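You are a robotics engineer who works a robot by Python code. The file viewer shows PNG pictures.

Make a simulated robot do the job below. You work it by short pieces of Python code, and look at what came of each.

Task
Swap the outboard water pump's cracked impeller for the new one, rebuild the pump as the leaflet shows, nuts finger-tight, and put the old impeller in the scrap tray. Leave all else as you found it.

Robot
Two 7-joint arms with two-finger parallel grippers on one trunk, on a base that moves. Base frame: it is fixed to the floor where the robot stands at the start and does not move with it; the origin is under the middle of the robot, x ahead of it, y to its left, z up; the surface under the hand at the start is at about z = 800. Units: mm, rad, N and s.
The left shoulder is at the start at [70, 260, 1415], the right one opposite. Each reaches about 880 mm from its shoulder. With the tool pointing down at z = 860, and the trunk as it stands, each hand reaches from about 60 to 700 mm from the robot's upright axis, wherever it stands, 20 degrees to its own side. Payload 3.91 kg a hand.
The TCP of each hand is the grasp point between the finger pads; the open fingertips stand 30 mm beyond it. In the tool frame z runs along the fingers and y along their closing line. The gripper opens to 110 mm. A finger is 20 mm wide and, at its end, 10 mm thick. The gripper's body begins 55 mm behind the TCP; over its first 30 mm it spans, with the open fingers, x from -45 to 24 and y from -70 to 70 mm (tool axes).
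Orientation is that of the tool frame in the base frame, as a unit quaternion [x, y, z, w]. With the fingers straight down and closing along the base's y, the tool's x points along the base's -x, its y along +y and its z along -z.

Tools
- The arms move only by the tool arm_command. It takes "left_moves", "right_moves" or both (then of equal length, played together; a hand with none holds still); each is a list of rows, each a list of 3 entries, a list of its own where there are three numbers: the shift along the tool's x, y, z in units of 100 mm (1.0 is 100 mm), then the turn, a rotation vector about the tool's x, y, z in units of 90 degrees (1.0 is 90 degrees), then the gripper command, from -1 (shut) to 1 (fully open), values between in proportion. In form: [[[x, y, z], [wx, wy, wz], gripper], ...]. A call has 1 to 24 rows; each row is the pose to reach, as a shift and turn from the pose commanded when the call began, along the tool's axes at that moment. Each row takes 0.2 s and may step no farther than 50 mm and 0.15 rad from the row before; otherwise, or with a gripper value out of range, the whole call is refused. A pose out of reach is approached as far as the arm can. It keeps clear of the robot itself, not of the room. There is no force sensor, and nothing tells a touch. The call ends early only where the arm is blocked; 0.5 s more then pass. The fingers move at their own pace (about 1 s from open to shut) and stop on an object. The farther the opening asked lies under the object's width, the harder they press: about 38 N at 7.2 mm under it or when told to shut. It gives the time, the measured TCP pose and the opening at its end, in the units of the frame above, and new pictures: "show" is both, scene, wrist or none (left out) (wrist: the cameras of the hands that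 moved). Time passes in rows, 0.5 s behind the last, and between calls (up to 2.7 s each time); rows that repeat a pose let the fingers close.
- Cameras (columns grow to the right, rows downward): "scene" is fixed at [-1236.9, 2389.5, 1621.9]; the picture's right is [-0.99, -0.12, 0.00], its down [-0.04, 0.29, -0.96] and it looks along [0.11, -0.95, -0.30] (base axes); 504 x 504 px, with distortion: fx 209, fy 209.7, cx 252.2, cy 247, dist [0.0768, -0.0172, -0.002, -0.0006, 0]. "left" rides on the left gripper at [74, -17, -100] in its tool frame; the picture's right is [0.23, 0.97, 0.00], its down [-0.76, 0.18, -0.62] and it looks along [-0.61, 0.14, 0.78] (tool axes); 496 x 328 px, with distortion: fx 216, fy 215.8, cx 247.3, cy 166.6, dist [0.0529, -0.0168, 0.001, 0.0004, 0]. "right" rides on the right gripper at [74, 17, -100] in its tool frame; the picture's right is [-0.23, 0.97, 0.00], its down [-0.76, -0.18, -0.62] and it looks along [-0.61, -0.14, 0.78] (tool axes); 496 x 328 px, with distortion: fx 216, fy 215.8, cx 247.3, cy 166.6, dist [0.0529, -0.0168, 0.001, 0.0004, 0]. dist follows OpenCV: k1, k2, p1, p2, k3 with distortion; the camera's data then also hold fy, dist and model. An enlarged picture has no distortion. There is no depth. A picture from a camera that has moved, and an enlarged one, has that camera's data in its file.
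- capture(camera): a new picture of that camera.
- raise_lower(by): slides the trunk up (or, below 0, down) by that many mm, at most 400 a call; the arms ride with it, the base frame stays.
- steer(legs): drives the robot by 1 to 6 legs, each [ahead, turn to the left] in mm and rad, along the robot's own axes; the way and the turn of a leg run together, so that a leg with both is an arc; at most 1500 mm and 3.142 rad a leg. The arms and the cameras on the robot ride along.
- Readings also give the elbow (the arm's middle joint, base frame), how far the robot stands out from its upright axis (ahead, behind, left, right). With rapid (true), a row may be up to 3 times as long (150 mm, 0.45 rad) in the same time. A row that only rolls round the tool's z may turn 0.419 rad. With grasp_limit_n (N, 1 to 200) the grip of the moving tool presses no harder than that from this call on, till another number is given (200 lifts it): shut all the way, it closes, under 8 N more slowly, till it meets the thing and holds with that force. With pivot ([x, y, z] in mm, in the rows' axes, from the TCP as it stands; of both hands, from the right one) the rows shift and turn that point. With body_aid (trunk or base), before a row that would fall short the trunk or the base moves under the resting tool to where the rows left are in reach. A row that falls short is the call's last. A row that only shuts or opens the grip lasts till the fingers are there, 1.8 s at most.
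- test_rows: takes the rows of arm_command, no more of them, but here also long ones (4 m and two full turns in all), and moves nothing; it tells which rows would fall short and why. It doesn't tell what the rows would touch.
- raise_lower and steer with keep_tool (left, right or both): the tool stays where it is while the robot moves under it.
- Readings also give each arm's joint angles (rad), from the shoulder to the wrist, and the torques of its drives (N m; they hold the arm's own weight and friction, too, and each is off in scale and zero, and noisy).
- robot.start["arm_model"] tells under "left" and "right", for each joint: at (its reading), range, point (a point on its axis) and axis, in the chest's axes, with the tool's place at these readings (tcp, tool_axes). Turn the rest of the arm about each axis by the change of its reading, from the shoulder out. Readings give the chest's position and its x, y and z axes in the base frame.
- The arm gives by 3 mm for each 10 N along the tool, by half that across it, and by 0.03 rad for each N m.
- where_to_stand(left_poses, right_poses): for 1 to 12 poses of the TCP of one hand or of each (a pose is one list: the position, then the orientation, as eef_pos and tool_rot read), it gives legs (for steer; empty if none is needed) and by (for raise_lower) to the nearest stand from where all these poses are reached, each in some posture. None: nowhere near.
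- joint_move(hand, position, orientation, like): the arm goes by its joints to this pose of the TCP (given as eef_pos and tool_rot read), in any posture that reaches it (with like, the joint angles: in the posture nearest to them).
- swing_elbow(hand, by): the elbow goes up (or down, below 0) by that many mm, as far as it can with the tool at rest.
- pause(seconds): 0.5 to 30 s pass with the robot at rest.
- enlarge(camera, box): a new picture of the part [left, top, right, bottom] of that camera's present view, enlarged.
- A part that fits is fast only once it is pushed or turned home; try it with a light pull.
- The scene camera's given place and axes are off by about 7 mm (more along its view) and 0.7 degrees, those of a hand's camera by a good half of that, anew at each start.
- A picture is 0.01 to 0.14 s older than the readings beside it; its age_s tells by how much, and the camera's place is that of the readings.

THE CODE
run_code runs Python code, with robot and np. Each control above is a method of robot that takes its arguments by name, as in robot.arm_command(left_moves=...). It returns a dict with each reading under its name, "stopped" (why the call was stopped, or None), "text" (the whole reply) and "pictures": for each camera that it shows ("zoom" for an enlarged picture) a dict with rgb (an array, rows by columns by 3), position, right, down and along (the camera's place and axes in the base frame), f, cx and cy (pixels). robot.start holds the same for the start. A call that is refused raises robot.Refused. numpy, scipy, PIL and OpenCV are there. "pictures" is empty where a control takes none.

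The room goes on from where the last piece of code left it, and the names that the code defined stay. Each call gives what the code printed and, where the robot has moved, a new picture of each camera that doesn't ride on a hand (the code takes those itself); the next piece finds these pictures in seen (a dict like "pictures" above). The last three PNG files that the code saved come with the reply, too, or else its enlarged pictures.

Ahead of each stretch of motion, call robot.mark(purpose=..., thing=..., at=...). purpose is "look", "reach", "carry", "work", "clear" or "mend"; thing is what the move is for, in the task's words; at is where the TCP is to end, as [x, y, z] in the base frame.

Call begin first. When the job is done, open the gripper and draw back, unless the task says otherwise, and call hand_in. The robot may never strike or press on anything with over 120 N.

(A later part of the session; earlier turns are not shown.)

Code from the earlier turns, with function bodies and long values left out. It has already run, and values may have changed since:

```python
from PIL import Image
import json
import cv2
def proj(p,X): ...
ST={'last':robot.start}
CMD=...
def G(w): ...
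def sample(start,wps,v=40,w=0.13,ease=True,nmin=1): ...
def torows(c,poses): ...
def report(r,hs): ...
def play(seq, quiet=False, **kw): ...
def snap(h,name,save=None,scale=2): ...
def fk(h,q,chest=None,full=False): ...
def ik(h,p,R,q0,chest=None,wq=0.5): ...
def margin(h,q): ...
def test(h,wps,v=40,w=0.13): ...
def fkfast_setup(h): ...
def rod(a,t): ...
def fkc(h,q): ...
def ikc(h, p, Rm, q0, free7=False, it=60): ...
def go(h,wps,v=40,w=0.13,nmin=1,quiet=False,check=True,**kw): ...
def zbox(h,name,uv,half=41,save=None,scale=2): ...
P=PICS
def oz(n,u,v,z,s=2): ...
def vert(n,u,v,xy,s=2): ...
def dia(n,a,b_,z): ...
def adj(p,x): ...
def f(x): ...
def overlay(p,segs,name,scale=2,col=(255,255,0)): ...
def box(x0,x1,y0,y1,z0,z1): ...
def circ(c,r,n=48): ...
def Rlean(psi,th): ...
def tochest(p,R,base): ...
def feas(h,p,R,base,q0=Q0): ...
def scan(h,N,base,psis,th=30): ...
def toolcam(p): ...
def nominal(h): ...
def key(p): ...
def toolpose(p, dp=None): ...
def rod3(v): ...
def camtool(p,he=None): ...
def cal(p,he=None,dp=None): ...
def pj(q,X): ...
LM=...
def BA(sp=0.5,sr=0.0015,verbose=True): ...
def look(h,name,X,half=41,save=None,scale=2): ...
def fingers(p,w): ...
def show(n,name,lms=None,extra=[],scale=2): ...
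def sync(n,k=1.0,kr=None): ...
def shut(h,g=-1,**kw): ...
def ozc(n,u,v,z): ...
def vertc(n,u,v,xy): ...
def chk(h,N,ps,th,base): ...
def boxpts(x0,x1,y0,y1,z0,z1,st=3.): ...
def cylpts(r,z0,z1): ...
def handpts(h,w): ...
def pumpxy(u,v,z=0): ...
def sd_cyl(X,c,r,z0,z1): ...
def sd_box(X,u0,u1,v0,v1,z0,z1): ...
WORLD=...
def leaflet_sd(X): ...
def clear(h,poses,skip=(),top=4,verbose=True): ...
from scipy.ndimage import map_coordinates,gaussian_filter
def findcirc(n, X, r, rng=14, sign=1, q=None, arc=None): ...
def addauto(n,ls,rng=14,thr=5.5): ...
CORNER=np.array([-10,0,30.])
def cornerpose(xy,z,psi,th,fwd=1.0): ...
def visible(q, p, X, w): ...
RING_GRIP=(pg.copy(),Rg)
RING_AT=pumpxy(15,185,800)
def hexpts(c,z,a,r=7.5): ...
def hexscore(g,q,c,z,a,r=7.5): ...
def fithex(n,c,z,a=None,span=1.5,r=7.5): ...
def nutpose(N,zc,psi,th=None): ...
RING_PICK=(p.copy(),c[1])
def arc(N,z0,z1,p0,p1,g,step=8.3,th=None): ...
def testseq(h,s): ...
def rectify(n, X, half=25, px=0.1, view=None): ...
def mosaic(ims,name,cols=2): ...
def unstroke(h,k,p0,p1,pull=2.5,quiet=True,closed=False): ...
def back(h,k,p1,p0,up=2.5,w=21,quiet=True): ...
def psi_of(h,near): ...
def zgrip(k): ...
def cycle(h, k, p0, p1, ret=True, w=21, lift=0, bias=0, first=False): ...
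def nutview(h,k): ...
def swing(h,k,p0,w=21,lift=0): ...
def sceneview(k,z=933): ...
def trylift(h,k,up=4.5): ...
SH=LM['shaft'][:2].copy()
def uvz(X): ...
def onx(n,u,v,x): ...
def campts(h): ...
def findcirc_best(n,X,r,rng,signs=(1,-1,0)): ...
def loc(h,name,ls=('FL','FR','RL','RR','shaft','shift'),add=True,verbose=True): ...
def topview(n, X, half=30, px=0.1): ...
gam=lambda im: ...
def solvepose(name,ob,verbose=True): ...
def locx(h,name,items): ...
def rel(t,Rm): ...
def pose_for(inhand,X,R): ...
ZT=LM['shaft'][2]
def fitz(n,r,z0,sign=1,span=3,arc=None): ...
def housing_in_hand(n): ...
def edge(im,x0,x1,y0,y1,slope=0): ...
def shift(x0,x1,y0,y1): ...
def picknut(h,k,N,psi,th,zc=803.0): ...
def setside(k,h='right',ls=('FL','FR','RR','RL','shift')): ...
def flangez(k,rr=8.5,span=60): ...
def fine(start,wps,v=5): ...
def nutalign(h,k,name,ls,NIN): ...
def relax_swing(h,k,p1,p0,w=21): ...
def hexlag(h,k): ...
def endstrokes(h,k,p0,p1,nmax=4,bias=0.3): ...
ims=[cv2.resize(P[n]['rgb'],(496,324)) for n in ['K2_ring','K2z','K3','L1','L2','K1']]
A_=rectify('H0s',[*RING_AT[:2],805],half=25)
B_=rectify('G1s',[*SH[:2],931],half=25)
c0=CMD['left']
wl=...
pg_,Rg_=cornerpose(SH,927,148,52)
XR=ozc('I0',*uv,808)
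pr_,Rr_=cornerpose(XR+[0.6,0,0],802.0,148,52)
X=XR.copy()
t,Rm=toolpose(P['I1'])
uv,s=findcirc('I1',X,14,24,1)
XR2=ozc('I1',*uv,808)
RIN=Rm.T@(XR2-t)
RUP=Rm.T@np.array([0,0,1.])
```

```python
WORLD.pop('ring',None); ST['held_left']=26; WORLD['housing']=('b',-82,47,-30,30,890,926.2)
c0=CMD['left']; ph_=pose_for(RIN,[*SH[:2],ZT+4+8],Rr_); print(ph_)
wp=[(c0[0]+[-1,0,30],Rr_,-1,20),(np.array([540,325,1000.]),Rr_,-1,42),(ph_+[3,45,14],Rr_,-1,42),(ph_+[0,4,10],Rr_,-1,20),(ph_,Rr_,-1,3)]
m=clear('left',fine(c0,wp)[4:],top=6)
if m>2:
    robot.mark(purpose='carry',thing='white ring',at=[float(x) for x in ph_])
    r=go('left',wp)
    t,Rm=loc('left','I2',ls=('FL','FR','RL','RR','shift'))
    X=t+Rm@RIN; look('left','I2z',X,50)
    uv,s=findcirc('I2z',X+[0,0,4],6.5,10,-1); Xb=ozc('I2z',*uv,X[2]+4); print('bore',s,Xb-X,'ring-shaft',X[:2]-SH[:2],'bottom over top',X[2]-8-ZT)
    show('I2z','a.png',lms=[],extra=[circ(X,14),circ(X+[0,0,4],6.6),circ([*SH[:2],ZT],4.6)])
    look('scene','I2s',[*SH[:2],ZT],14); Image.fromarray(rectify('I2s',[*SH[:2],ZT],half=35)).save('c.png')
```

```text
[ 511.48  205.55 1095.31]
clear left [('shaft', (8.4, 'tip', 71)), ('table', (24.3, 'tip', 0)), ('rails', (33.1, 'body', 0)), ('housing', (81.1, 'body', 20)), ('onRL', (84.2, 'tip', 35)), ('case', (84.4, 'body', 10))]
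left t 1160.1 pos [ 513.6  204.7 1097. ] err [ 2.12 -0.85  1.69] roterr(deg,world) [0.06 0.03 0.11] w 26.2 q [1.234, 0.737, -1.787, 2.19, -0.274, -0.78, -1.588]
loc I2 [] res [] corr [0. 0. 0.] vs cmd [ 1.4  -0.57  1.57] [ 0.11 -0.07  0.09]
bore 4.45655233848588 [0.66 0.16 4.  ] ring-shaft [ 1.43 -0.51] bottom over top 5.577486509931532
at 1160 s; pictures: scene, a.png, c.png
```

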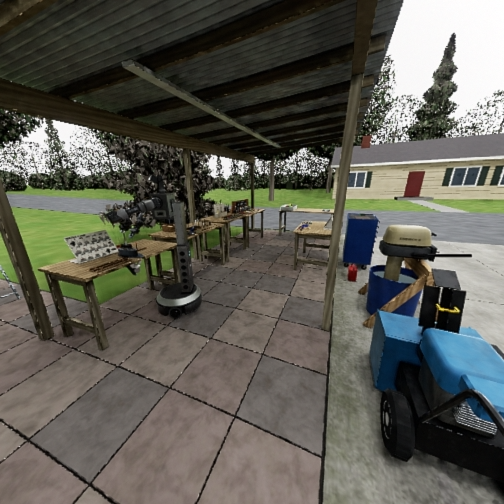

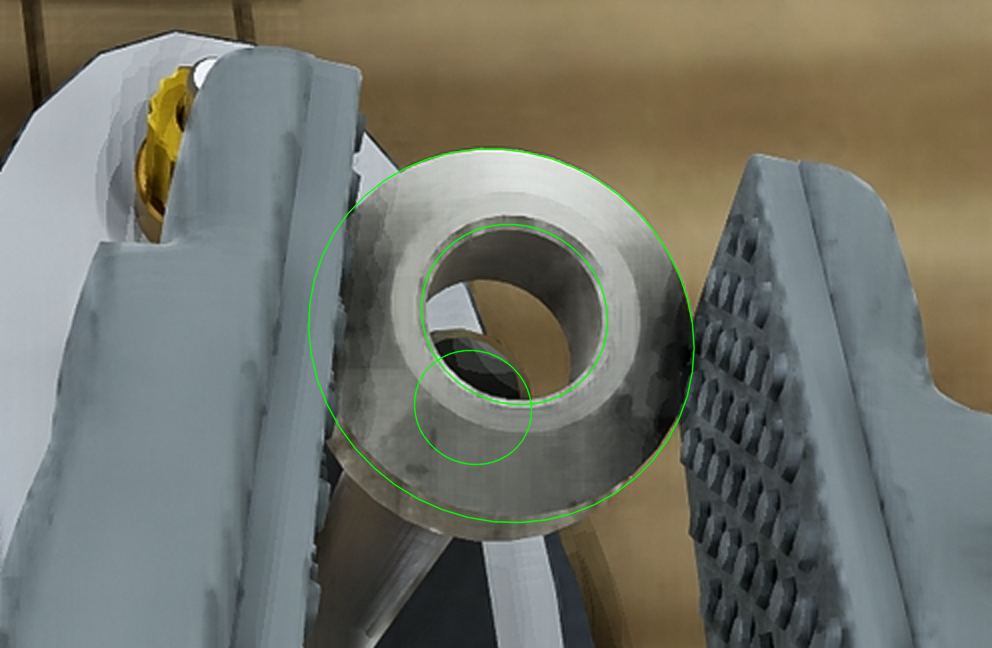

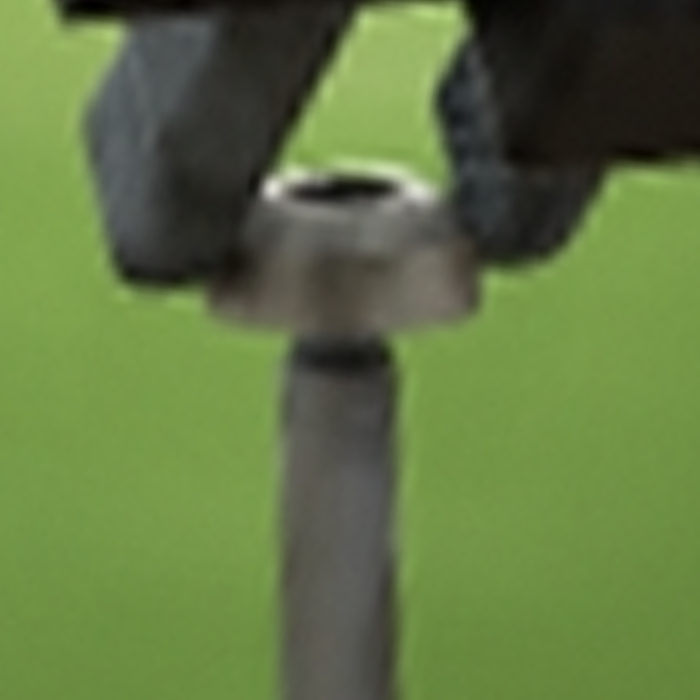

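```python
im=P['I2z']['rgb'][150:220,200:280]; Image.fromarray(cv2.resize((255*(im/255)**0.6).astype(np.uint8),None,fx=12,fy=12,interpolation=cv2.INTER_CUBIC)).save('b.png')
q=cal('I2z'); g=gaussian_filter(P['I2z']['rgb'].astype(float).mean(2),0.6)
cb=proj(q,Xb)[0]; best=[]
for rr in (4.6,):
  for dx in np.arange(-2.5,2.5,.1):
    for dy in np.arange(-2.5,2.5,.1):
        C=np.array([SH[0]+dx,SH[1]+dy,ZT]); c=proj(q,C)[0]; E=proj(q,circ(C,rr,73)[:-1]); N_=(E-c)/np.linalg.norm(E-c,axis=1)[:,None]
        m=np.linalg.norm(E-cb,axis=1)<39
        if m.sum()<8: continue
        a_=E[m]-N_[m]-.25; b_=a_+2*N_[m]
        d=map_coordinates(g,[b_[:,1],b_[:,0]],order=1)-map_coordinates(g,[a_[:,1],a_[:,0]],order=1)
        best.append((float((np.sign(d)*np.sqrt(abs(d))).mean()),round(dx,1),round(dy,1),int(m.sum())))
best.sort(reverse=True); print(best[:8]); print(ozc('I2z',462,393,ZT)-[*SH[:2],ZT])
s_=rectify('I2s',[*SH[:2],ZT],half=35).astype(float); gch=s_[...,1]-s_[...,0]
for y0,y1 in ((295,315),(400,460)):
    pr0=gch[y0:y1].mean(0); xs=np.where(pr0[150:550]<(pr0[550:600].mean()+pr0[300:380].mean())/2)[0]+150; print(xs.min(),xs.max(),(xs.min()+xs.max())/2)
```

```text
[(4.420685358482902, np.float64(-1.5), np.float64(0.8), 8), (4.390447076069586, np.float64(-1.4), np.float64(0.9), 9), (4.289176712815864, np.float64(2.0), np.float64(0.3), 22), (4.278481915407237, np.float64(-1.5), np.float64(0.7), 9), (4.2736466868410306, np.float64(-1.3), np.float64(1.0), 9), (4.260152570682109, np.float64(-1.4), np.float64(0.8), 9), (4.233656383169608, np.float64(-1.6), np.float64(0.7), 8), (4.227064194386933, np.float64(-1.6), np.float64(0.6), 8)]
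[1.31 0.36 0.  ]
206 478 342.0
280 397 338.5
at 1160 s; pictures: b.png
```

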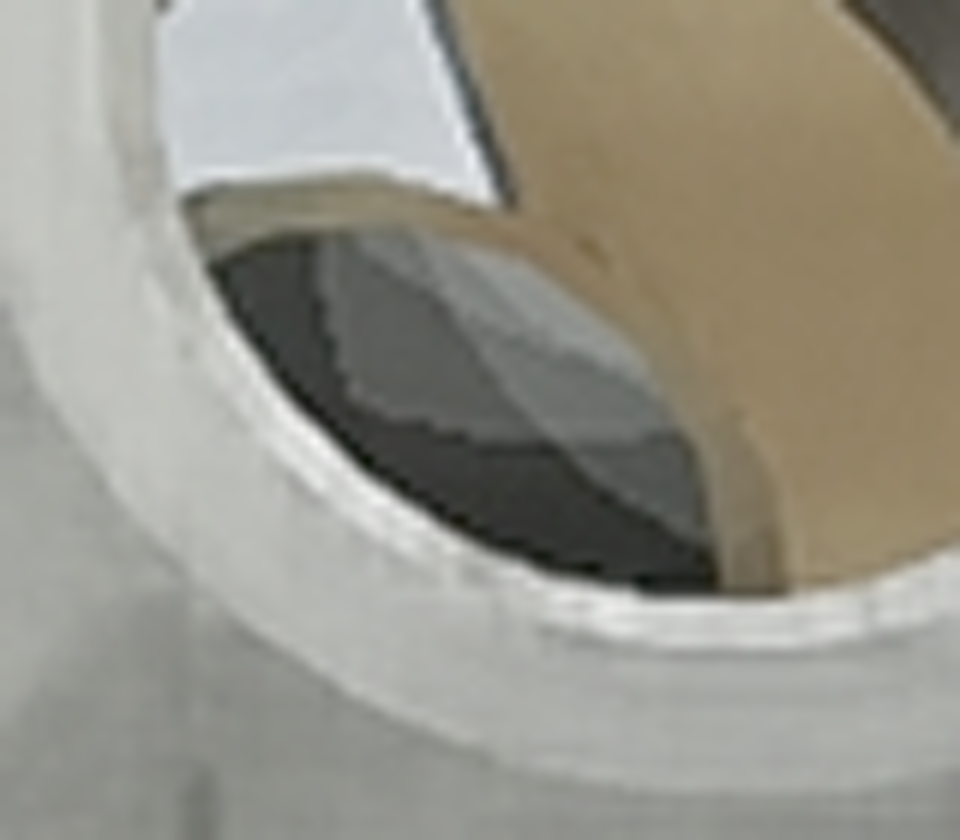

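```python
tq0=ST['last']['left_joint torques']
ph2=ph_+[0.1,0.6,0]
r=go('left',[(ph2+[0,0,-2],Rr_,-1,1.2),(ph2+[0,0,-13],Rr_,-1,1.6)]); print(tq0,r['left_joint torques'])
b0=snap('left','I3'); t,Rm=toolpose(b0); X=t+Rm@RIN; look('left','I3z',X,50); print(t-CMD['left'][0],'ring-shaft',X[:2]-SH[:2],'bottom over top',X[2]-8-ZT)
show('I3z','a.png',lms=[],extra=[circ(X,14),circ(X+[0,0,4],6.6),circ([*SH[:2],ZT],4.6)])
look('scene','I3s',[*SH[:2],ZT],14); Image.fromarray(rectify('I3s',[*SH[:2],ZT],half=35)).save('c.png')
```

```text
left t 1162.4 pos [ 512.1  205.2 1083.9] err [ 0.52 -0.95  1.59] roterr(deg,world) [0.17 0.05 0.19] w 26.2 q [1.194, 0.738, -1.787, 2.168, -0.229, -0.773, -1.648]
[16.19, 0.25, 8.01, 3.65, 1.67, -0.19, -0.03] [15.95, -0.69, 8.01, 3.83, 1.8, 0.19, 0.0]
[-0.44 -0.75  1.35] ring-shaft [-0.3  -0.05] bottom over top -7.666354282293469
at 1162 s; pictures: scene, a.png, c.png
```

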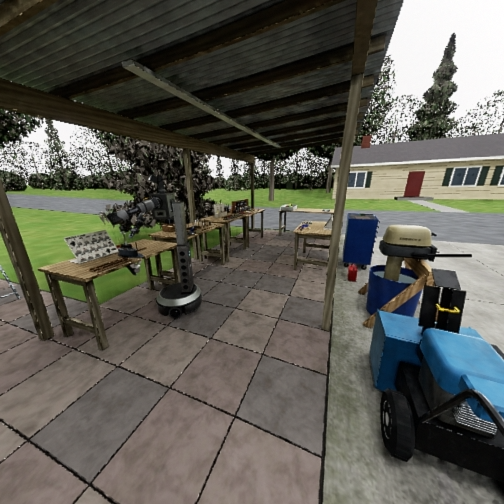

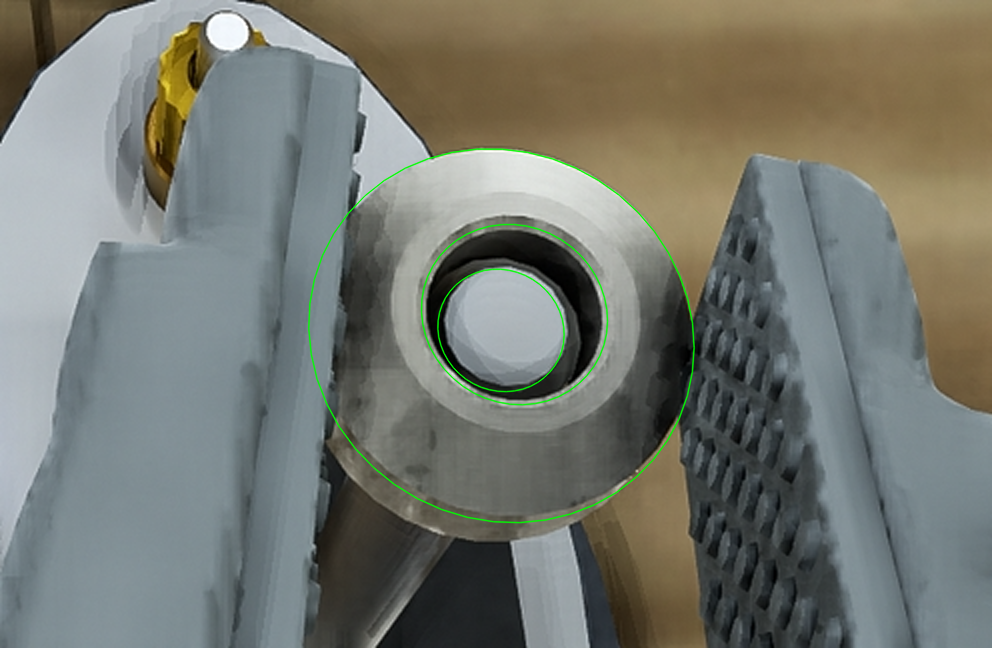

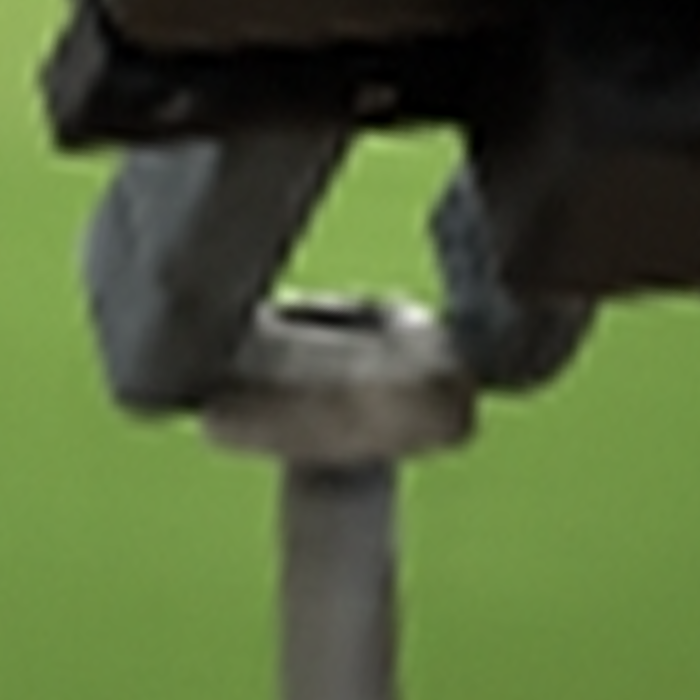

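```python
pRs=pose_for(RIN,[*SH[:2],934.3],Rr_)+[0.3,0.4,0]; print(pRs)
clear('left',[(pRs+[0,0,z],Rr_,G(26)) for z in np.linspace(130,0,14)],top=6)
robot.mark(purpose='carry',thing='white ring',at=[float(x) for x in pRs])
r=go('left',[(pRs+[0,0,112],Rr_,-1,5),(pRs+[0,0,22],Rr_,-1,10),(pRs+[0,0,8],Rr_,-1,5)]); print(r['left_joint torques'])
t,Rm=loc('left','I4',ls=('FL','FR','RL','RR','shift')); X=t+Rm@RIN; look('left','I4z',X,50); print('ring-shaft',X[:2]-SH[:2],'rim top',X[2])
show('I4z','a.png',lms=[],extra=[circ(X,14),circ(X+[0,0,4],6.6)])
look('right','I4r',[*SH[:2],935],41); show('I4r','b.png',lms=[],extra=[circ([*SH[:2],926.3],14)])
```

```text
[511.78 205.95 954.06]
clear left [('housing', (1.5, 'tip', 13)), ('shaft', (6.7, 'tip', 13)), ('RR', (7.2, 'finger', 13)), ('onRR', (7.6, 'tip', 13)), ('onFL', (11.2, 'tip', 13)), ('FL', (13.3, 'tip', 13))]
left t 1166.2 pos [512.8 205.7 963.1] err [ 1.02 -0.25  1.04] roterr(deg,world) [0.06 0.03 0.11] w 26.2 q [0.923, 0.668, -1.836, 1.871, 0.122, -0.606, -2.0]
[14.92, 0.96, 7.0, 4.61, 1.62, 0.25, -0.03]
loc I4 ['FL', 'shift'] res [ 0.64  0.41 -0.57  0.06] corr [-0.62 -0.03 -0.35] vs cmd [-0.5   0.22  0.78] [0.   0.05 0.04]
ring-shaft [-0.21  0.64] rim top 943.0667922621959
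at 1166 s; pictures: scene, a.png, b.png
```

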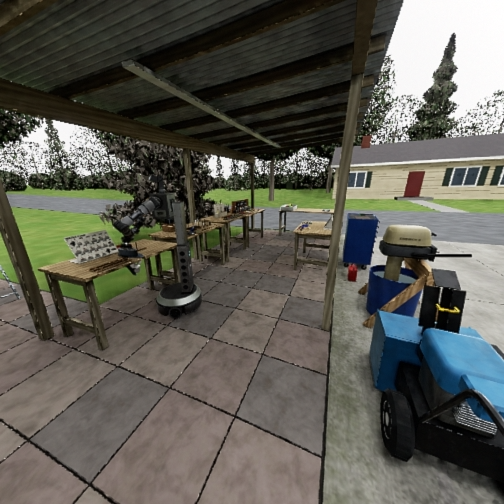

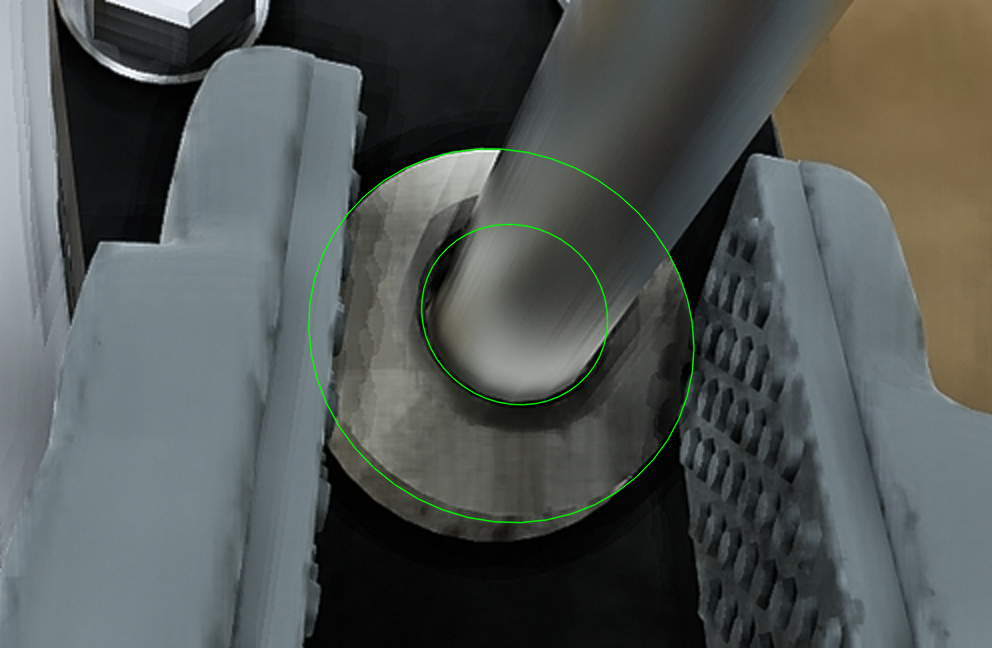

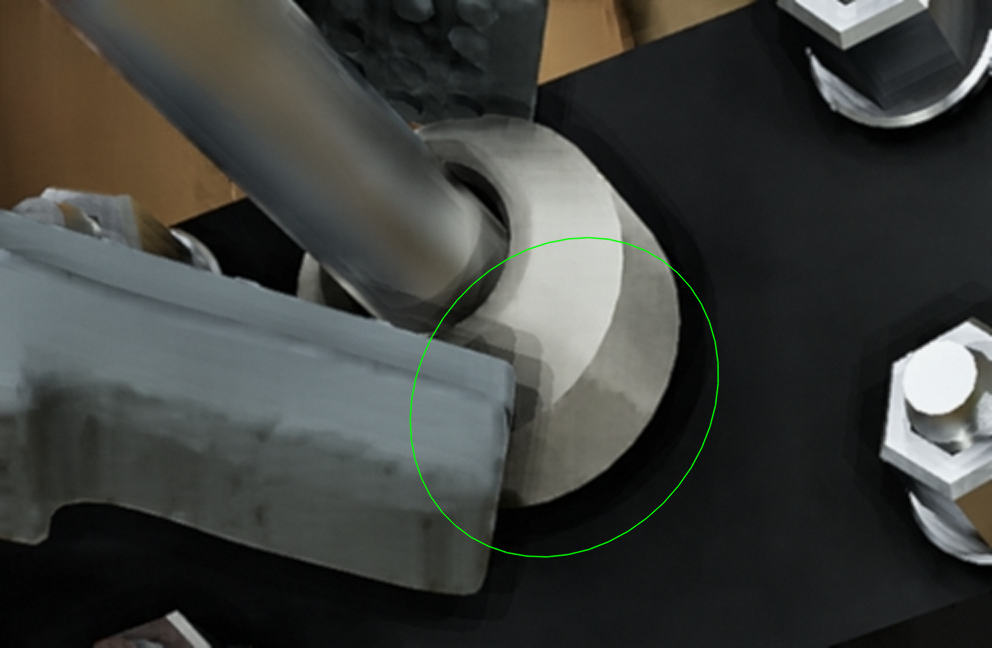

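```python
pRs=pRs+[0,-0.3,0]
robot.mark(purpose='work',thing='white ring',at=[float(x) for x in pRs])
r=go('left',[(pRs+[0,0,-6],Rr_,-1,2.0)]); print(r['left_joint torques'])
t,Rm=loc('left','I5',ls=('FL','FR','RL','RR','shift')); X=t+Rm@RIN; look('left','I5z',X,50); print('ring-shaft',X[:2]-SH[:2],'rim top',X[2])
show('I5z','a.png',lms=[],extra=[circ(X,14),circ(X+[0,0,4],6.6)])
loc('right','I5R',ls=('FL','FR','RR','shift'),add=False)
look('right','I5r',[*SH[:2],935],41); show('I5r','b.png',lms=[],extra=[circ([*SH[:2],926.3],14),circ([*SH[:2],934.3],14)])
```

```text
left t 1168.1 pos [511.  204.3 955.8] err [-0.78 -1.35  7.74] roterr(deg,world) [-0.24 -0.48  0.45] w 26.2 q [0.904, 0.66, -1.838, 1.847, 0.15, -0.59, -2.023]
[9.98, 0.34, 2.35, 2.61, -0.57, 0.23, -0.03]
loc I5 ['FL', 'shift'] res [-0.81  0.49  0.42 -0.37] corr [ 0.    0.74 -0.02] vs cmd [-1.39 -0.03  7.29] [-0.16 -0.48  0.27]
ring-shaft [-0.89  0.08] rim top 935.7333016315498
  weak RR 2.4
loc I5R ['FL', 'FR', 'shift'] res [ 0.06  0.53  0.82  0.51 -1.12 -1.27] corr [-0.09  0.26 -0.02] vs cmd [-1.34  2.07  0.66] [ 0.04 -0.2  -0.14]
at 1168 s; pictures: scene, a.png, b.png
```

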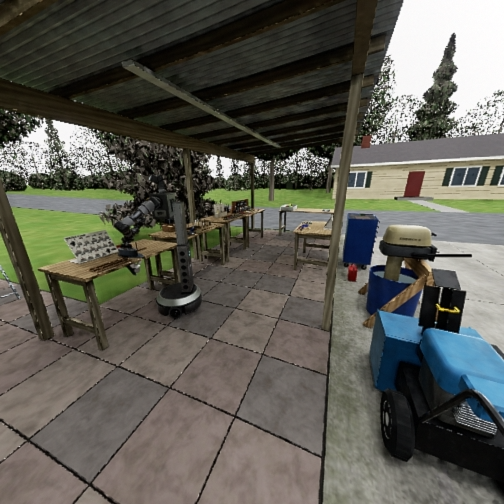

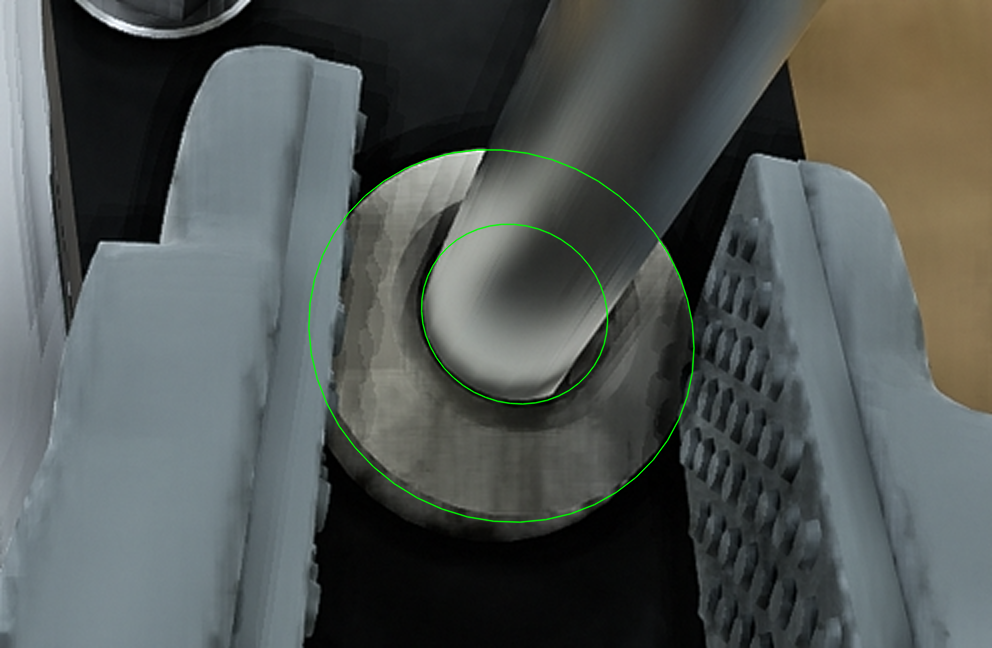

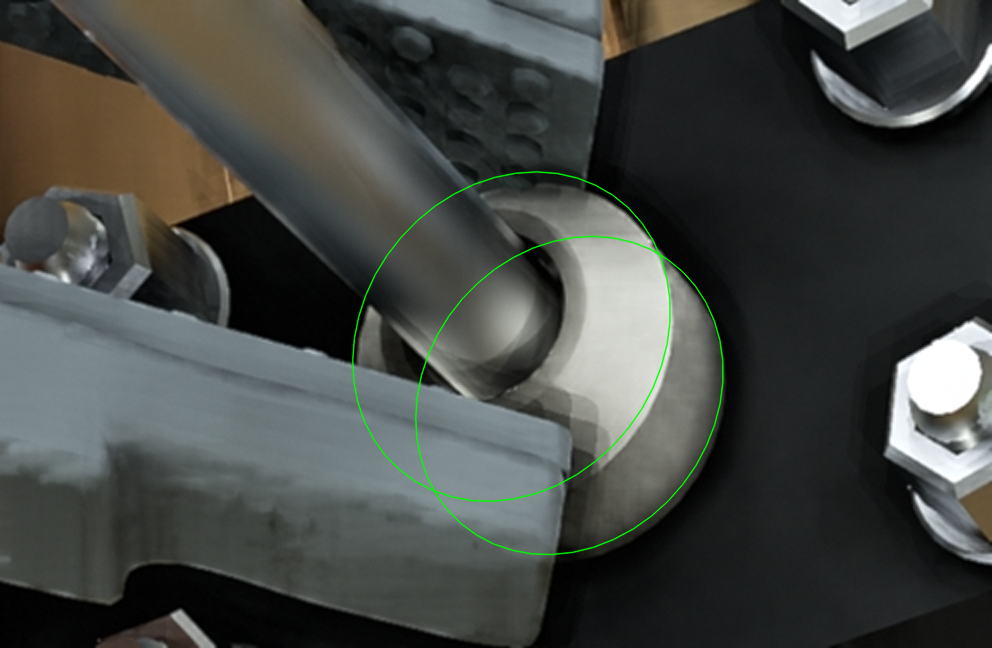

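```python
r=go('left',[(pRs+[0,0,2.8],Rr_,-1,2.5)]); print(r['left_joint torques'])
t,Rm=loc('left','I6',ls=('FL','FR','RL','RR','shift')); X=t+Rm@RIN; print('ring-shaft',X[:2]-SH[:2],'rim top',X[2])
loc('right','I6R',ls=('FL','FR','RR','shift'),add=False)
look('right','I6r',[*SH[:2],935],41); show('I6r','b.png',lms=[],extra=[circ([*SH[:2],926.3],14),circ([*SH[:2],934.3],14)])
```

```text
left t 1169.5 pos [511.1 205.1 957.3] err [-0.68 -0.55  0.44] roterr(deg,world) [0.2  0.15 0.17] w 26.2 q [0.911, 0.663, -1.834, 1.859, 0.129, -0.602, -2.011]
[15.83, 0.25, 7.43, 5.71, 1.78, 0.75, -0.02]
loc I6 ['FL', 'shift'] res [-0.57  0.18  0.48 -0.8 ] corr [0.69 0.08 0.65] vs cmd [-1.19 -0.09  0.22] [0.17 0.07 0.17]
ring-shaft [-0.89  0.11] rim top 937.2756799327451
  weak RR 3.5
loc I6R ['FL', 'FR', 'shift'] res [-0.4   0.29  0.79  1.08  0.21 -1.41] corr [ 0.54 -0.34 -0.1 ] vs cmd [-0.17  2.6  -0.03] [-0.   -0.12 -0.15]
at 1169 s; pictures: scene, b.png
```

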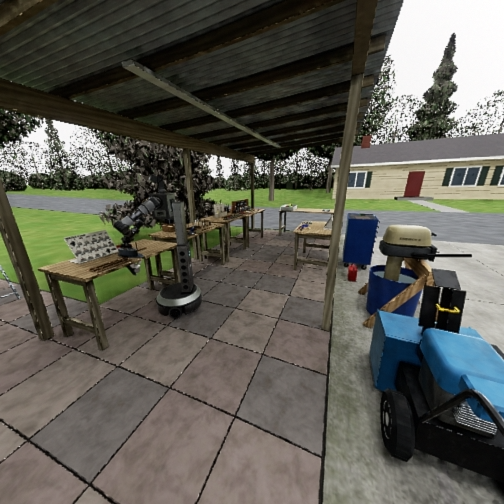

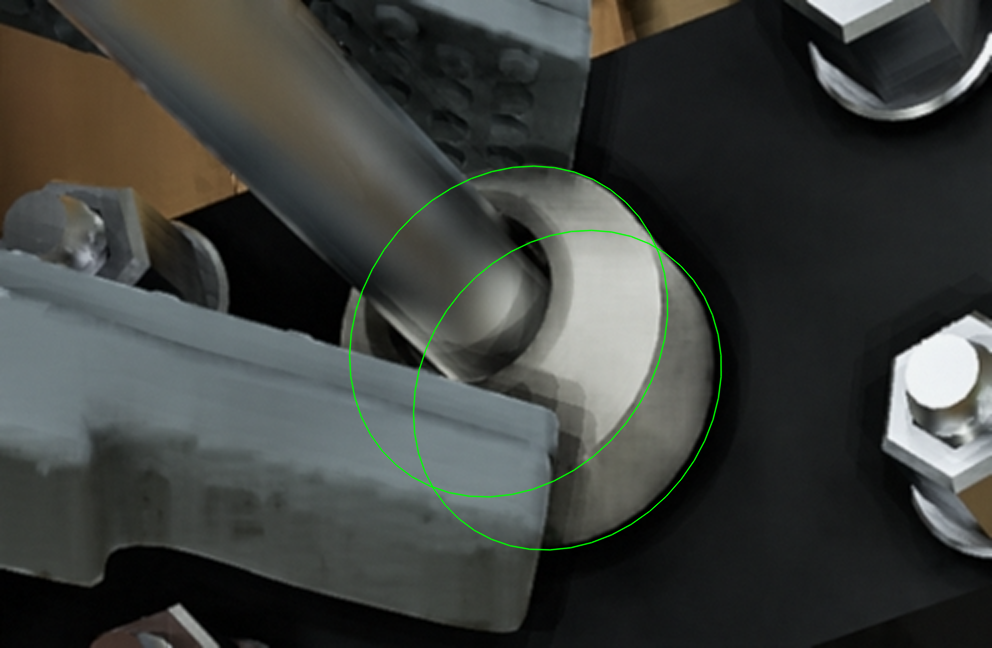

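```python
def jac(h,q):
    am=robot.start['arm_model'][h]; return am
print(json.dumps(robot.start['arm_model']['left'],default=lambda o:np.array(o).tolist())[:1500])
```

```text
{"at": [1.38527, 1.07669, -1.56224, 1.74917, -1.43361, -0.11345, 2.23577], "range": [[-1.15192, 2.96706], [-0.40143, 2.56563], [-2.56563, 2.56563], [0.03491, 2.51327], [-1.46608, 1.46608], [-2.00713, 2.00713], [-3.00197, 3.00197]], "point": [[69.7, 187.5, 0.1], [69.7, 259.8, 0.1], [122.7, 359.8, -9.8], [273.0, 578.3, -37.6], [470.8, 457.9, -72.7], [465.4, 451.0, -149.7], [465.4, 451.1, -204.7]], "axis": [[0.0, -1.0, -0.0002], [0.1843, -0.0002, 0.9829], [-0.4662, -0.8804, 0.0872], [-0.1769, -0.0038, -0.9842], [-0.6126, -0.7822, 0.1131], [-0.7873, 0.6166, 0.0002], [0.0, -0.0002, 1.0]], "slides": [false, false, false, false, false, false, false], "tcp": [465.4, 451.1, -339.7], "tool_axes": [[-1.0, -0.0006, 0.0], [-0.0006, 1.0, 0.0002], [0.0, 0.0002, -1.0]]}
at 1169 s; pictures: none, as the robot has not moved
```

```python
def fz(h,q,dtau):
    pos,R,pts,axs=fk(h,q,chest=[0,0,0],full=True)
    J=np.array([np.cross(a,(pos-p)/1000) for a,p in zip(axs,pts)])
    wt=np.array([1,1,1,1,2,2,2.]); F=np.linalg.lstsq(J*wt[:,None],-np.array(dtau)*wt,rcond=None)[0]
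    return F,J[:,2],-(J[:,2]*wt**2)@np.array(dtau)/((J[:,2]*wt)@(J[:,2]*wt))
print('ring press',fz('left',[0.904,0.66,-1.838,1.847,0.15,-0.59,-2.023],np.array([9.98,0.34,2.35,2.61,-0.57,0.23,-0.03])-[14.92,0.96,7.0,4.61,1.62,0.25,-0.03]))
print('ring pull',fz('left',[0.904,0.66,-1.838,1.847,0.15,-0.59,-2.023],np.array([15.83,0.25,7.43,5.71,1.78,0.75,-0.02])-[14.92,0.96,7.0,4.61,1.62,0.25,-0.03]))
print('housing press',fz('left',[0.941,0.548,-1.981,1.854,0.234,-0.944,-1.78],np.array([8.47,0.12,0.6,1.12,-0.81,0.01,0.01])-[16.22,-0.67,7.64,4.42,1.88,0.24,-0.03]))
# compare seat: original grip picture vs pressed now, nut FL as the reference
for n in ['K2z','I5z']:
    t,Rm=toolpose(P[n]); q=cal(n)
    X=np.array([*SH[:2],934.3]); uv,s=findcirc(n,X,14,12,1); print(n,t,ozc(n,*uv,934.3)-X,s)
mosaic([cv2.resize(P[n]['rgb'],None,fx=1.5,fy=1.5) for n in ['K2z','I5z']],'a.png')
```

```text
ring press (array([ 0.45,  3.14, 12.3 ]), array([ 0.42, -0.1 ,  0.36,  0.23,  0.17,  0.07, -0.  ]), np.float64(11.253084768242312))
ring pull (array([ 1.28,  0.5 , -2.83]), array([ 0.42, -0.1 ,  0.36,  0.23,  0.17,  0.07, -0.  ]), np.float64(-2.2100817826313346))
housing press (array([ 0.17,  1.66, 20.13]), array([ 0.41, -0.1 ,  0.32,  0.19,  0.13,  0.03, -0.  ]), np.float64(19.465511970705904))
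K2z [512.14 205.32 953.91] [-0.07 -0.29  0.  ] 3.636024536140923
I5z [510.39 205.63 955.36] [-0.41 -0.64  0.  ] 3.4999564225915076
at 1169 s; pictures: a.png
```

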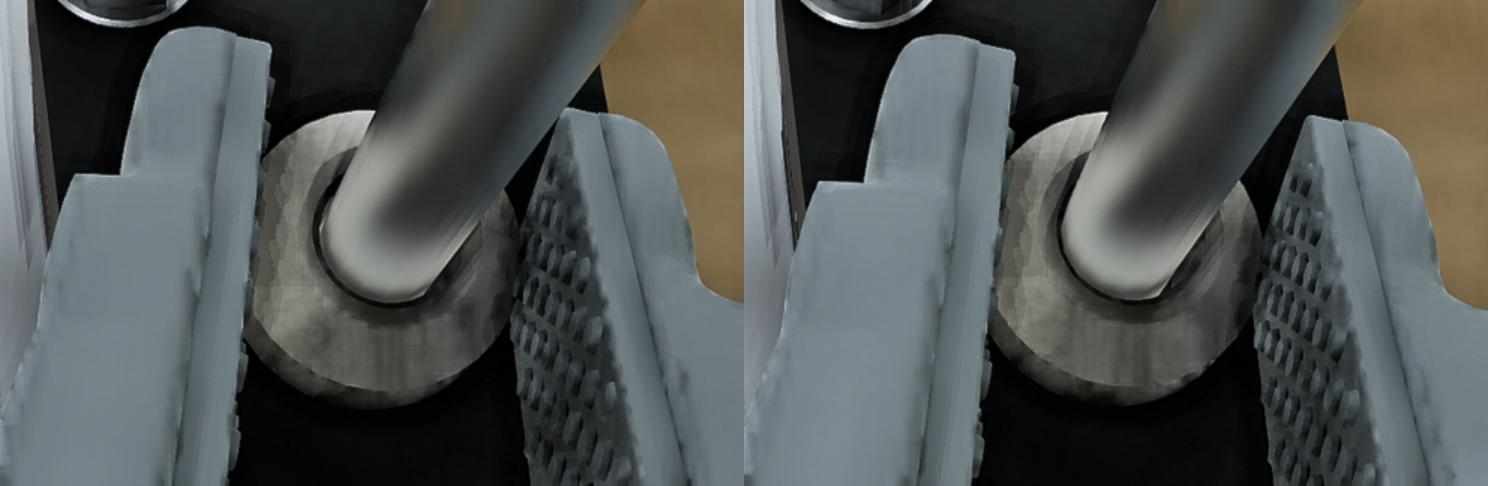

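```python
TQF=np.array([15.4,0.6,7.2,5.1,1.7,0.45,-0.03])
for dz in (5.5,11):
    r=go('left',[(pRs+[0.3,0,dz],Rr_,-1,2.5)],quiet=True); b0=snap('left','tmp'); t,Rm=toolpose(b0)
    print(dz,'err',t-CMD['left'][0],r['left_joint torques'],fz('left',r['left_joint angles'],np.array(r['left_joint torques'])-TQF)[2])
    if (t-CMD['left'][0])[2]<-1.8: break
look('right','I7r',[*SH[:2],935],41); show('I7r','b.png',lms=[],extra=[circ([*SH[:2],926.3],14),circ([*SH[:2],934.3],14)])
look('left','I7z',t+Rm@RIN,50,'a.png')
```

```text
5.5 err [-1.07  0.1   1.02] [16.4, -0.04, 8.1, 5.61, 1.99, 0.69, 0.0] -2.375854940610118
11 err [-1.14 -0.09  0.35] [16.31, 0.03, 8.02, 6.1, 1.8, 0.77, 0.04] -2.244374531458299
at 1172 s; pictures: scene, b.png, a.png
```

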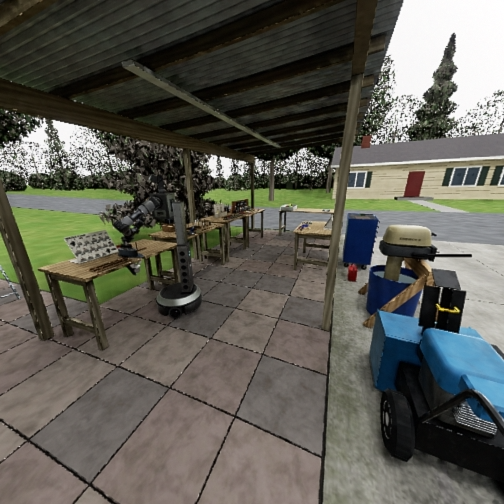

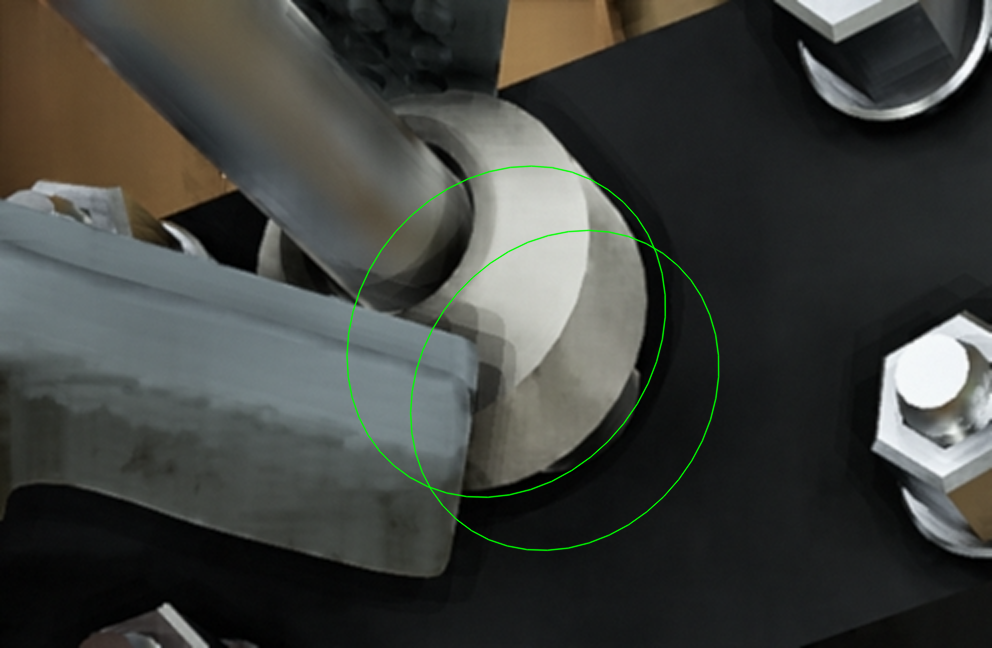

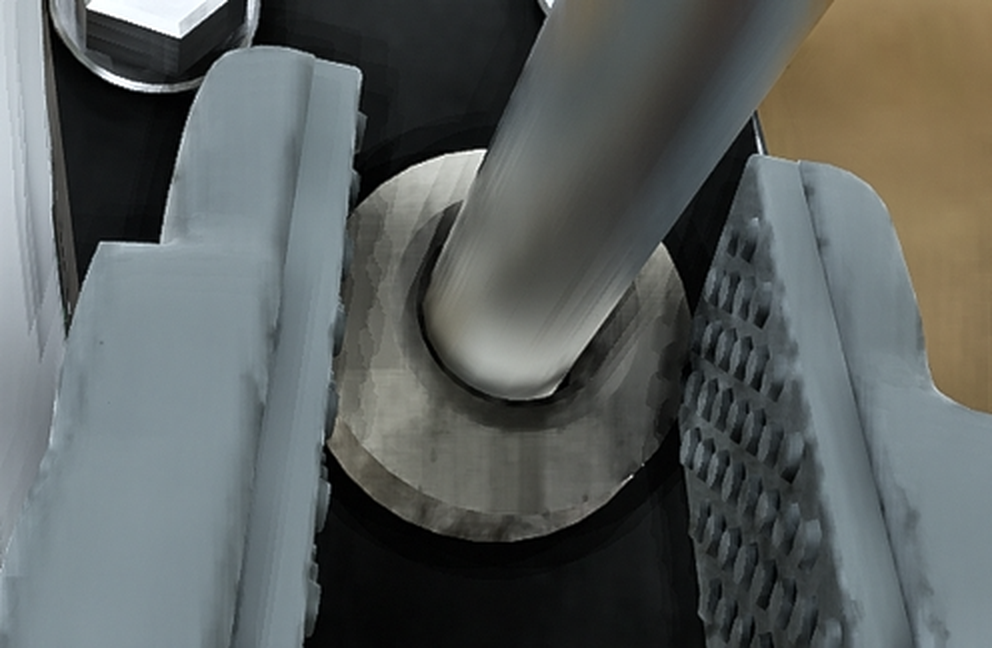

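```python
robot.mark(purpose='work',thing='white ring',at=[float(x) for x in pRs])
r=go('left',[(pRs+[0.6,0,0.5],Rr_,-1,2.5),(pRs+[2.0,0.2,-14],Rr_,-1,3.0)])
print(r['left_joint torques'],fz('left',r['left_joint angles'],np.array(r['left_joint torques'])-TQF)[::2])
loc('right','I8R',ls=('FL','FR','shift'),add=False)
look('right','I8r',[*SH[:2],935],41); show('I8r','a.png',lms=[],extra=[circ([*SH[:2],926.3],14),circ([*SH[:2],934.3],14)])
b0=snap('left','tmp'); t,Rm=toolpose(b0); print('tool',t)
r=go('left',[(pRs+[0.5,0,0.5],Rr_,-1,4),(pRs+[0.5,0,4.0],Rr_,-1,1.8)])
print(r['left_joint torques'],fz('left',r['left_joint angles'],np.array(r['left_joint torques'])-TQF)[::2])
b0=snap('left','tmp'); t,Rm=toolpose(b0); print('tool',t,t-CMD['left'][0])
loc('right','I9R',ls=('FL','FR','shift'),add=False)
look('right','I9r',[*SH[:2],935],41); show('I9r','b.png',lms=[],extra=[circ([*SH[:2],926.3],14),circ([*SH[:2],934.3],14)])
```

```text
left t 1173.9 pos [510.8 205.8 955.3] err [-2.98 -0.05 15.24] roterr(deg,world) [-0.65 -1.16  0.35] w 26.2 q [0.904, 0.656, -1.852, 1.833, 0.18, -0.572, -2.03]
[6.48, 0.18, -1.24, -1.64, -2.41, -0.98, 0.03] (array([-6.32,  6.87, 29.82]), np.float64(22.76292354091312))
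loc I8R ['FL', 'FR', 'shift'] res [-0.66 -0.16  0.16  0.86 -0.25 -0.47] corr [-0.88  0.14  0.24] vs cmd [-3.27  2.45  1.24] [ 0.01 -0.41 -0.11]
tool [510.38 206.16 954.69]
left t 1175.5 pos [512.4 205.4 959. ] err [ 0.12 -0.25  0.94] roterr(deg,world) [0.07 0.07 0.38] w 26.2 q [0.922, 0.661, -1.847, 1.859, 0.133, -0.602, -2.002]
[16.18, 0.59, 7.76, 5.61, 1.85, 0.53, -0.03] (array([ 0.48, -0.45, -2.05]), np.float64(-1.5475726003906083))
tool [511.52 205.68 958.38] [-0.76  0.03  0.32]
loc I9R ['FL', 'FR', 'shift'] res [-0.93  0.41  0.9   1.15 -0.33 -2.16] corr [-0.05  0.47  0.59] vs cmd [-0.53  2.43  0.26] [ 0.03 -0.16 -0.26]
at 1176 s; pictures: scene, a.png, b.png
```

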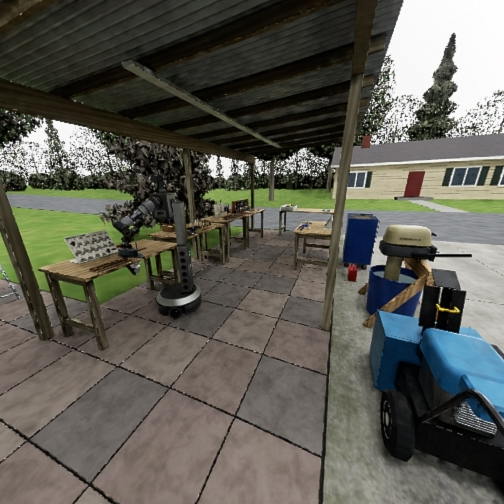

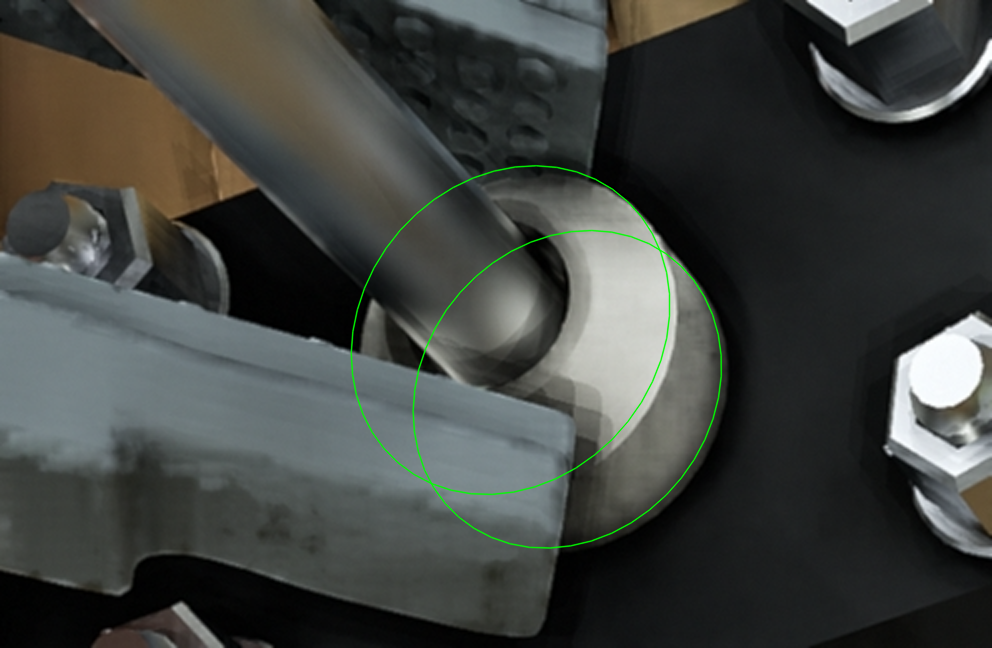

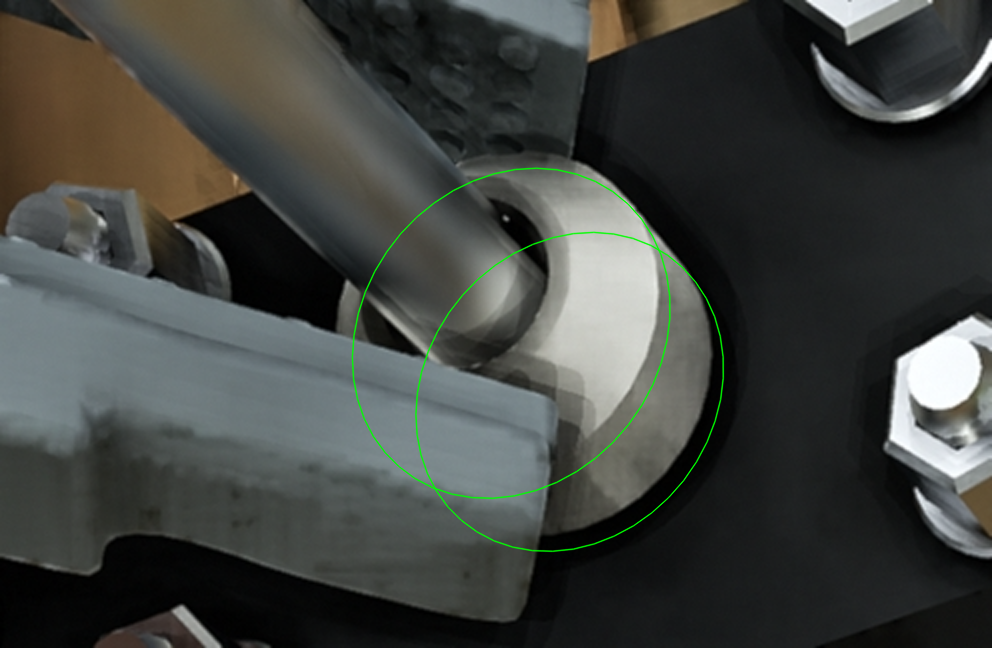

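```python
pPL=np.array([410,350,1000.]); RPL=Rlean(114,55)
p0=pRs+[0.3,0,0.6]; d148=np.array([np.cos(np.radians(148)),np.sin(np.radians(148)),0])
wl=[(p0+[0,0,16]+6*d148,Rr_,G(38),10),(p0+[0,0,32]+48*d148,Rr_,G(38),25),(pPL,RPL,G(38),35)]
ST['held_left']=0; WORLD['ring']=('c',SH[:2],14,926,934.3); WORLD['hub']=('c',SH[:2],9,926,938.5)
m1=clear('left',fine([p0,Rr_,G(37)],wl),top=7); print(testseq('left',sample(CMD['left'],wl)))
robot.mark(purpose='work',thing='white ring',at=[float(x) for x in pRs])
r=go('left',[(pRs+[0.5,0,15],Rr_,-1,5),(pRs+[0.5,0,3],Rr_,-1,4),(pRs+[0.9,0,-6],Rr_,-1,2.5)])
robot.mark(purpose='clear',thing='white ring',at=[float(x) for x in pPL])
r=play({'left':[(p0+[0.3,0,-3],Rr_,-1),(p0,Rr_,-1),(p0,Rr_,G(37))]})
if m1>1 and not r['stopped']:
    r=go('left',wl)
    loc('right','J0R',ls=('FL','FR','RR','RL','shift'),add=False)
    look('right','J0r',[*SH[:2],935],41); show('J0r','b.png',lms=[],extra=[circ([*SH[:2],926.3],14),circ([*SH[:2],934.3],14)])
    loc('left','J0L',ls=('FL','FR','RR','RL','shift'),add=False); show('J0L','a.png')
    look('scene','J0s',[*SH[:2],930],20); mosaic([rectify(n,[*SH[:2],930],half=75,px=0.25) for n in ['G1s','J0s']],'c.png')
```

```text
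clear left [('housing', (4.4, 'tip', 0)), ('ring', (4.6, 'tip', 0)), ('RR', (9.3, 'tip', 0)), ('onRR', (9.3, 'tip', 0)), ('hub', (9.6, 'tip', 0)), ('shaft', (12.4, 'tip', 0)), ('onFL', (12.5, 'tip', 0))]
every row is in reach
left t 1177.7 pos [512.  206.6 956. ] err [-0.68  0.95  7.94] roterr(deg,world) [-0.19 -0.49  0.35] w 26.2 q [0.906, 0.66, -1.841, 1.843, 0.154, -0.586, -2.023]
left t 1178.8 pos [512.1 203.6 955.5] err [ 0.02 -2.05  0.84] roterr(deg,world) [-0.12  0.13  0.29] w 37.3 q [0.911, 0.658, -1.838, 1.848, 0.134, -0.593, -2.005]
left t 1181.3 pos [ 411.1  349.2 1001.9] err [ 1.1 -0.8  1.9] roterr(deg,world) [ 0.02  0.14 -0.05] w 37.3 q [1.143, 1.105, -1.977, 1.857, -0.145, 0.29, -2.33]
loc J0R ['FL', 'FR', 'RR', 'RL', 'shift'] res [-0.58 -0.56  0.87 -0.22  0.39  1.25 -0.06  0.95 -0.58 -1.78] corr [0.28 0.26 0.4 ] vs cmd [-0.62  2.13 -0.08] [ 0.02 -0.19 -0.2 ]
  weak RR 3.8
loc J0L ['RL'] res [0.49 0.07] corr [-0.42 -0.2   0.  ] vs cmd [-0.25 -0.62  1.37] [0.08 0.12 0.19]
J0L h1 534 61
J0L RL 462 77
J0L RR 516 44
J0L h2 570 39
J0L grom 527 97
J0L h3 609 13
J0L ring 444 21
J0L dR 480 111
J0L dF 402 27
at 1181 s; pictures: scene, b.png, a.png, c.png
```

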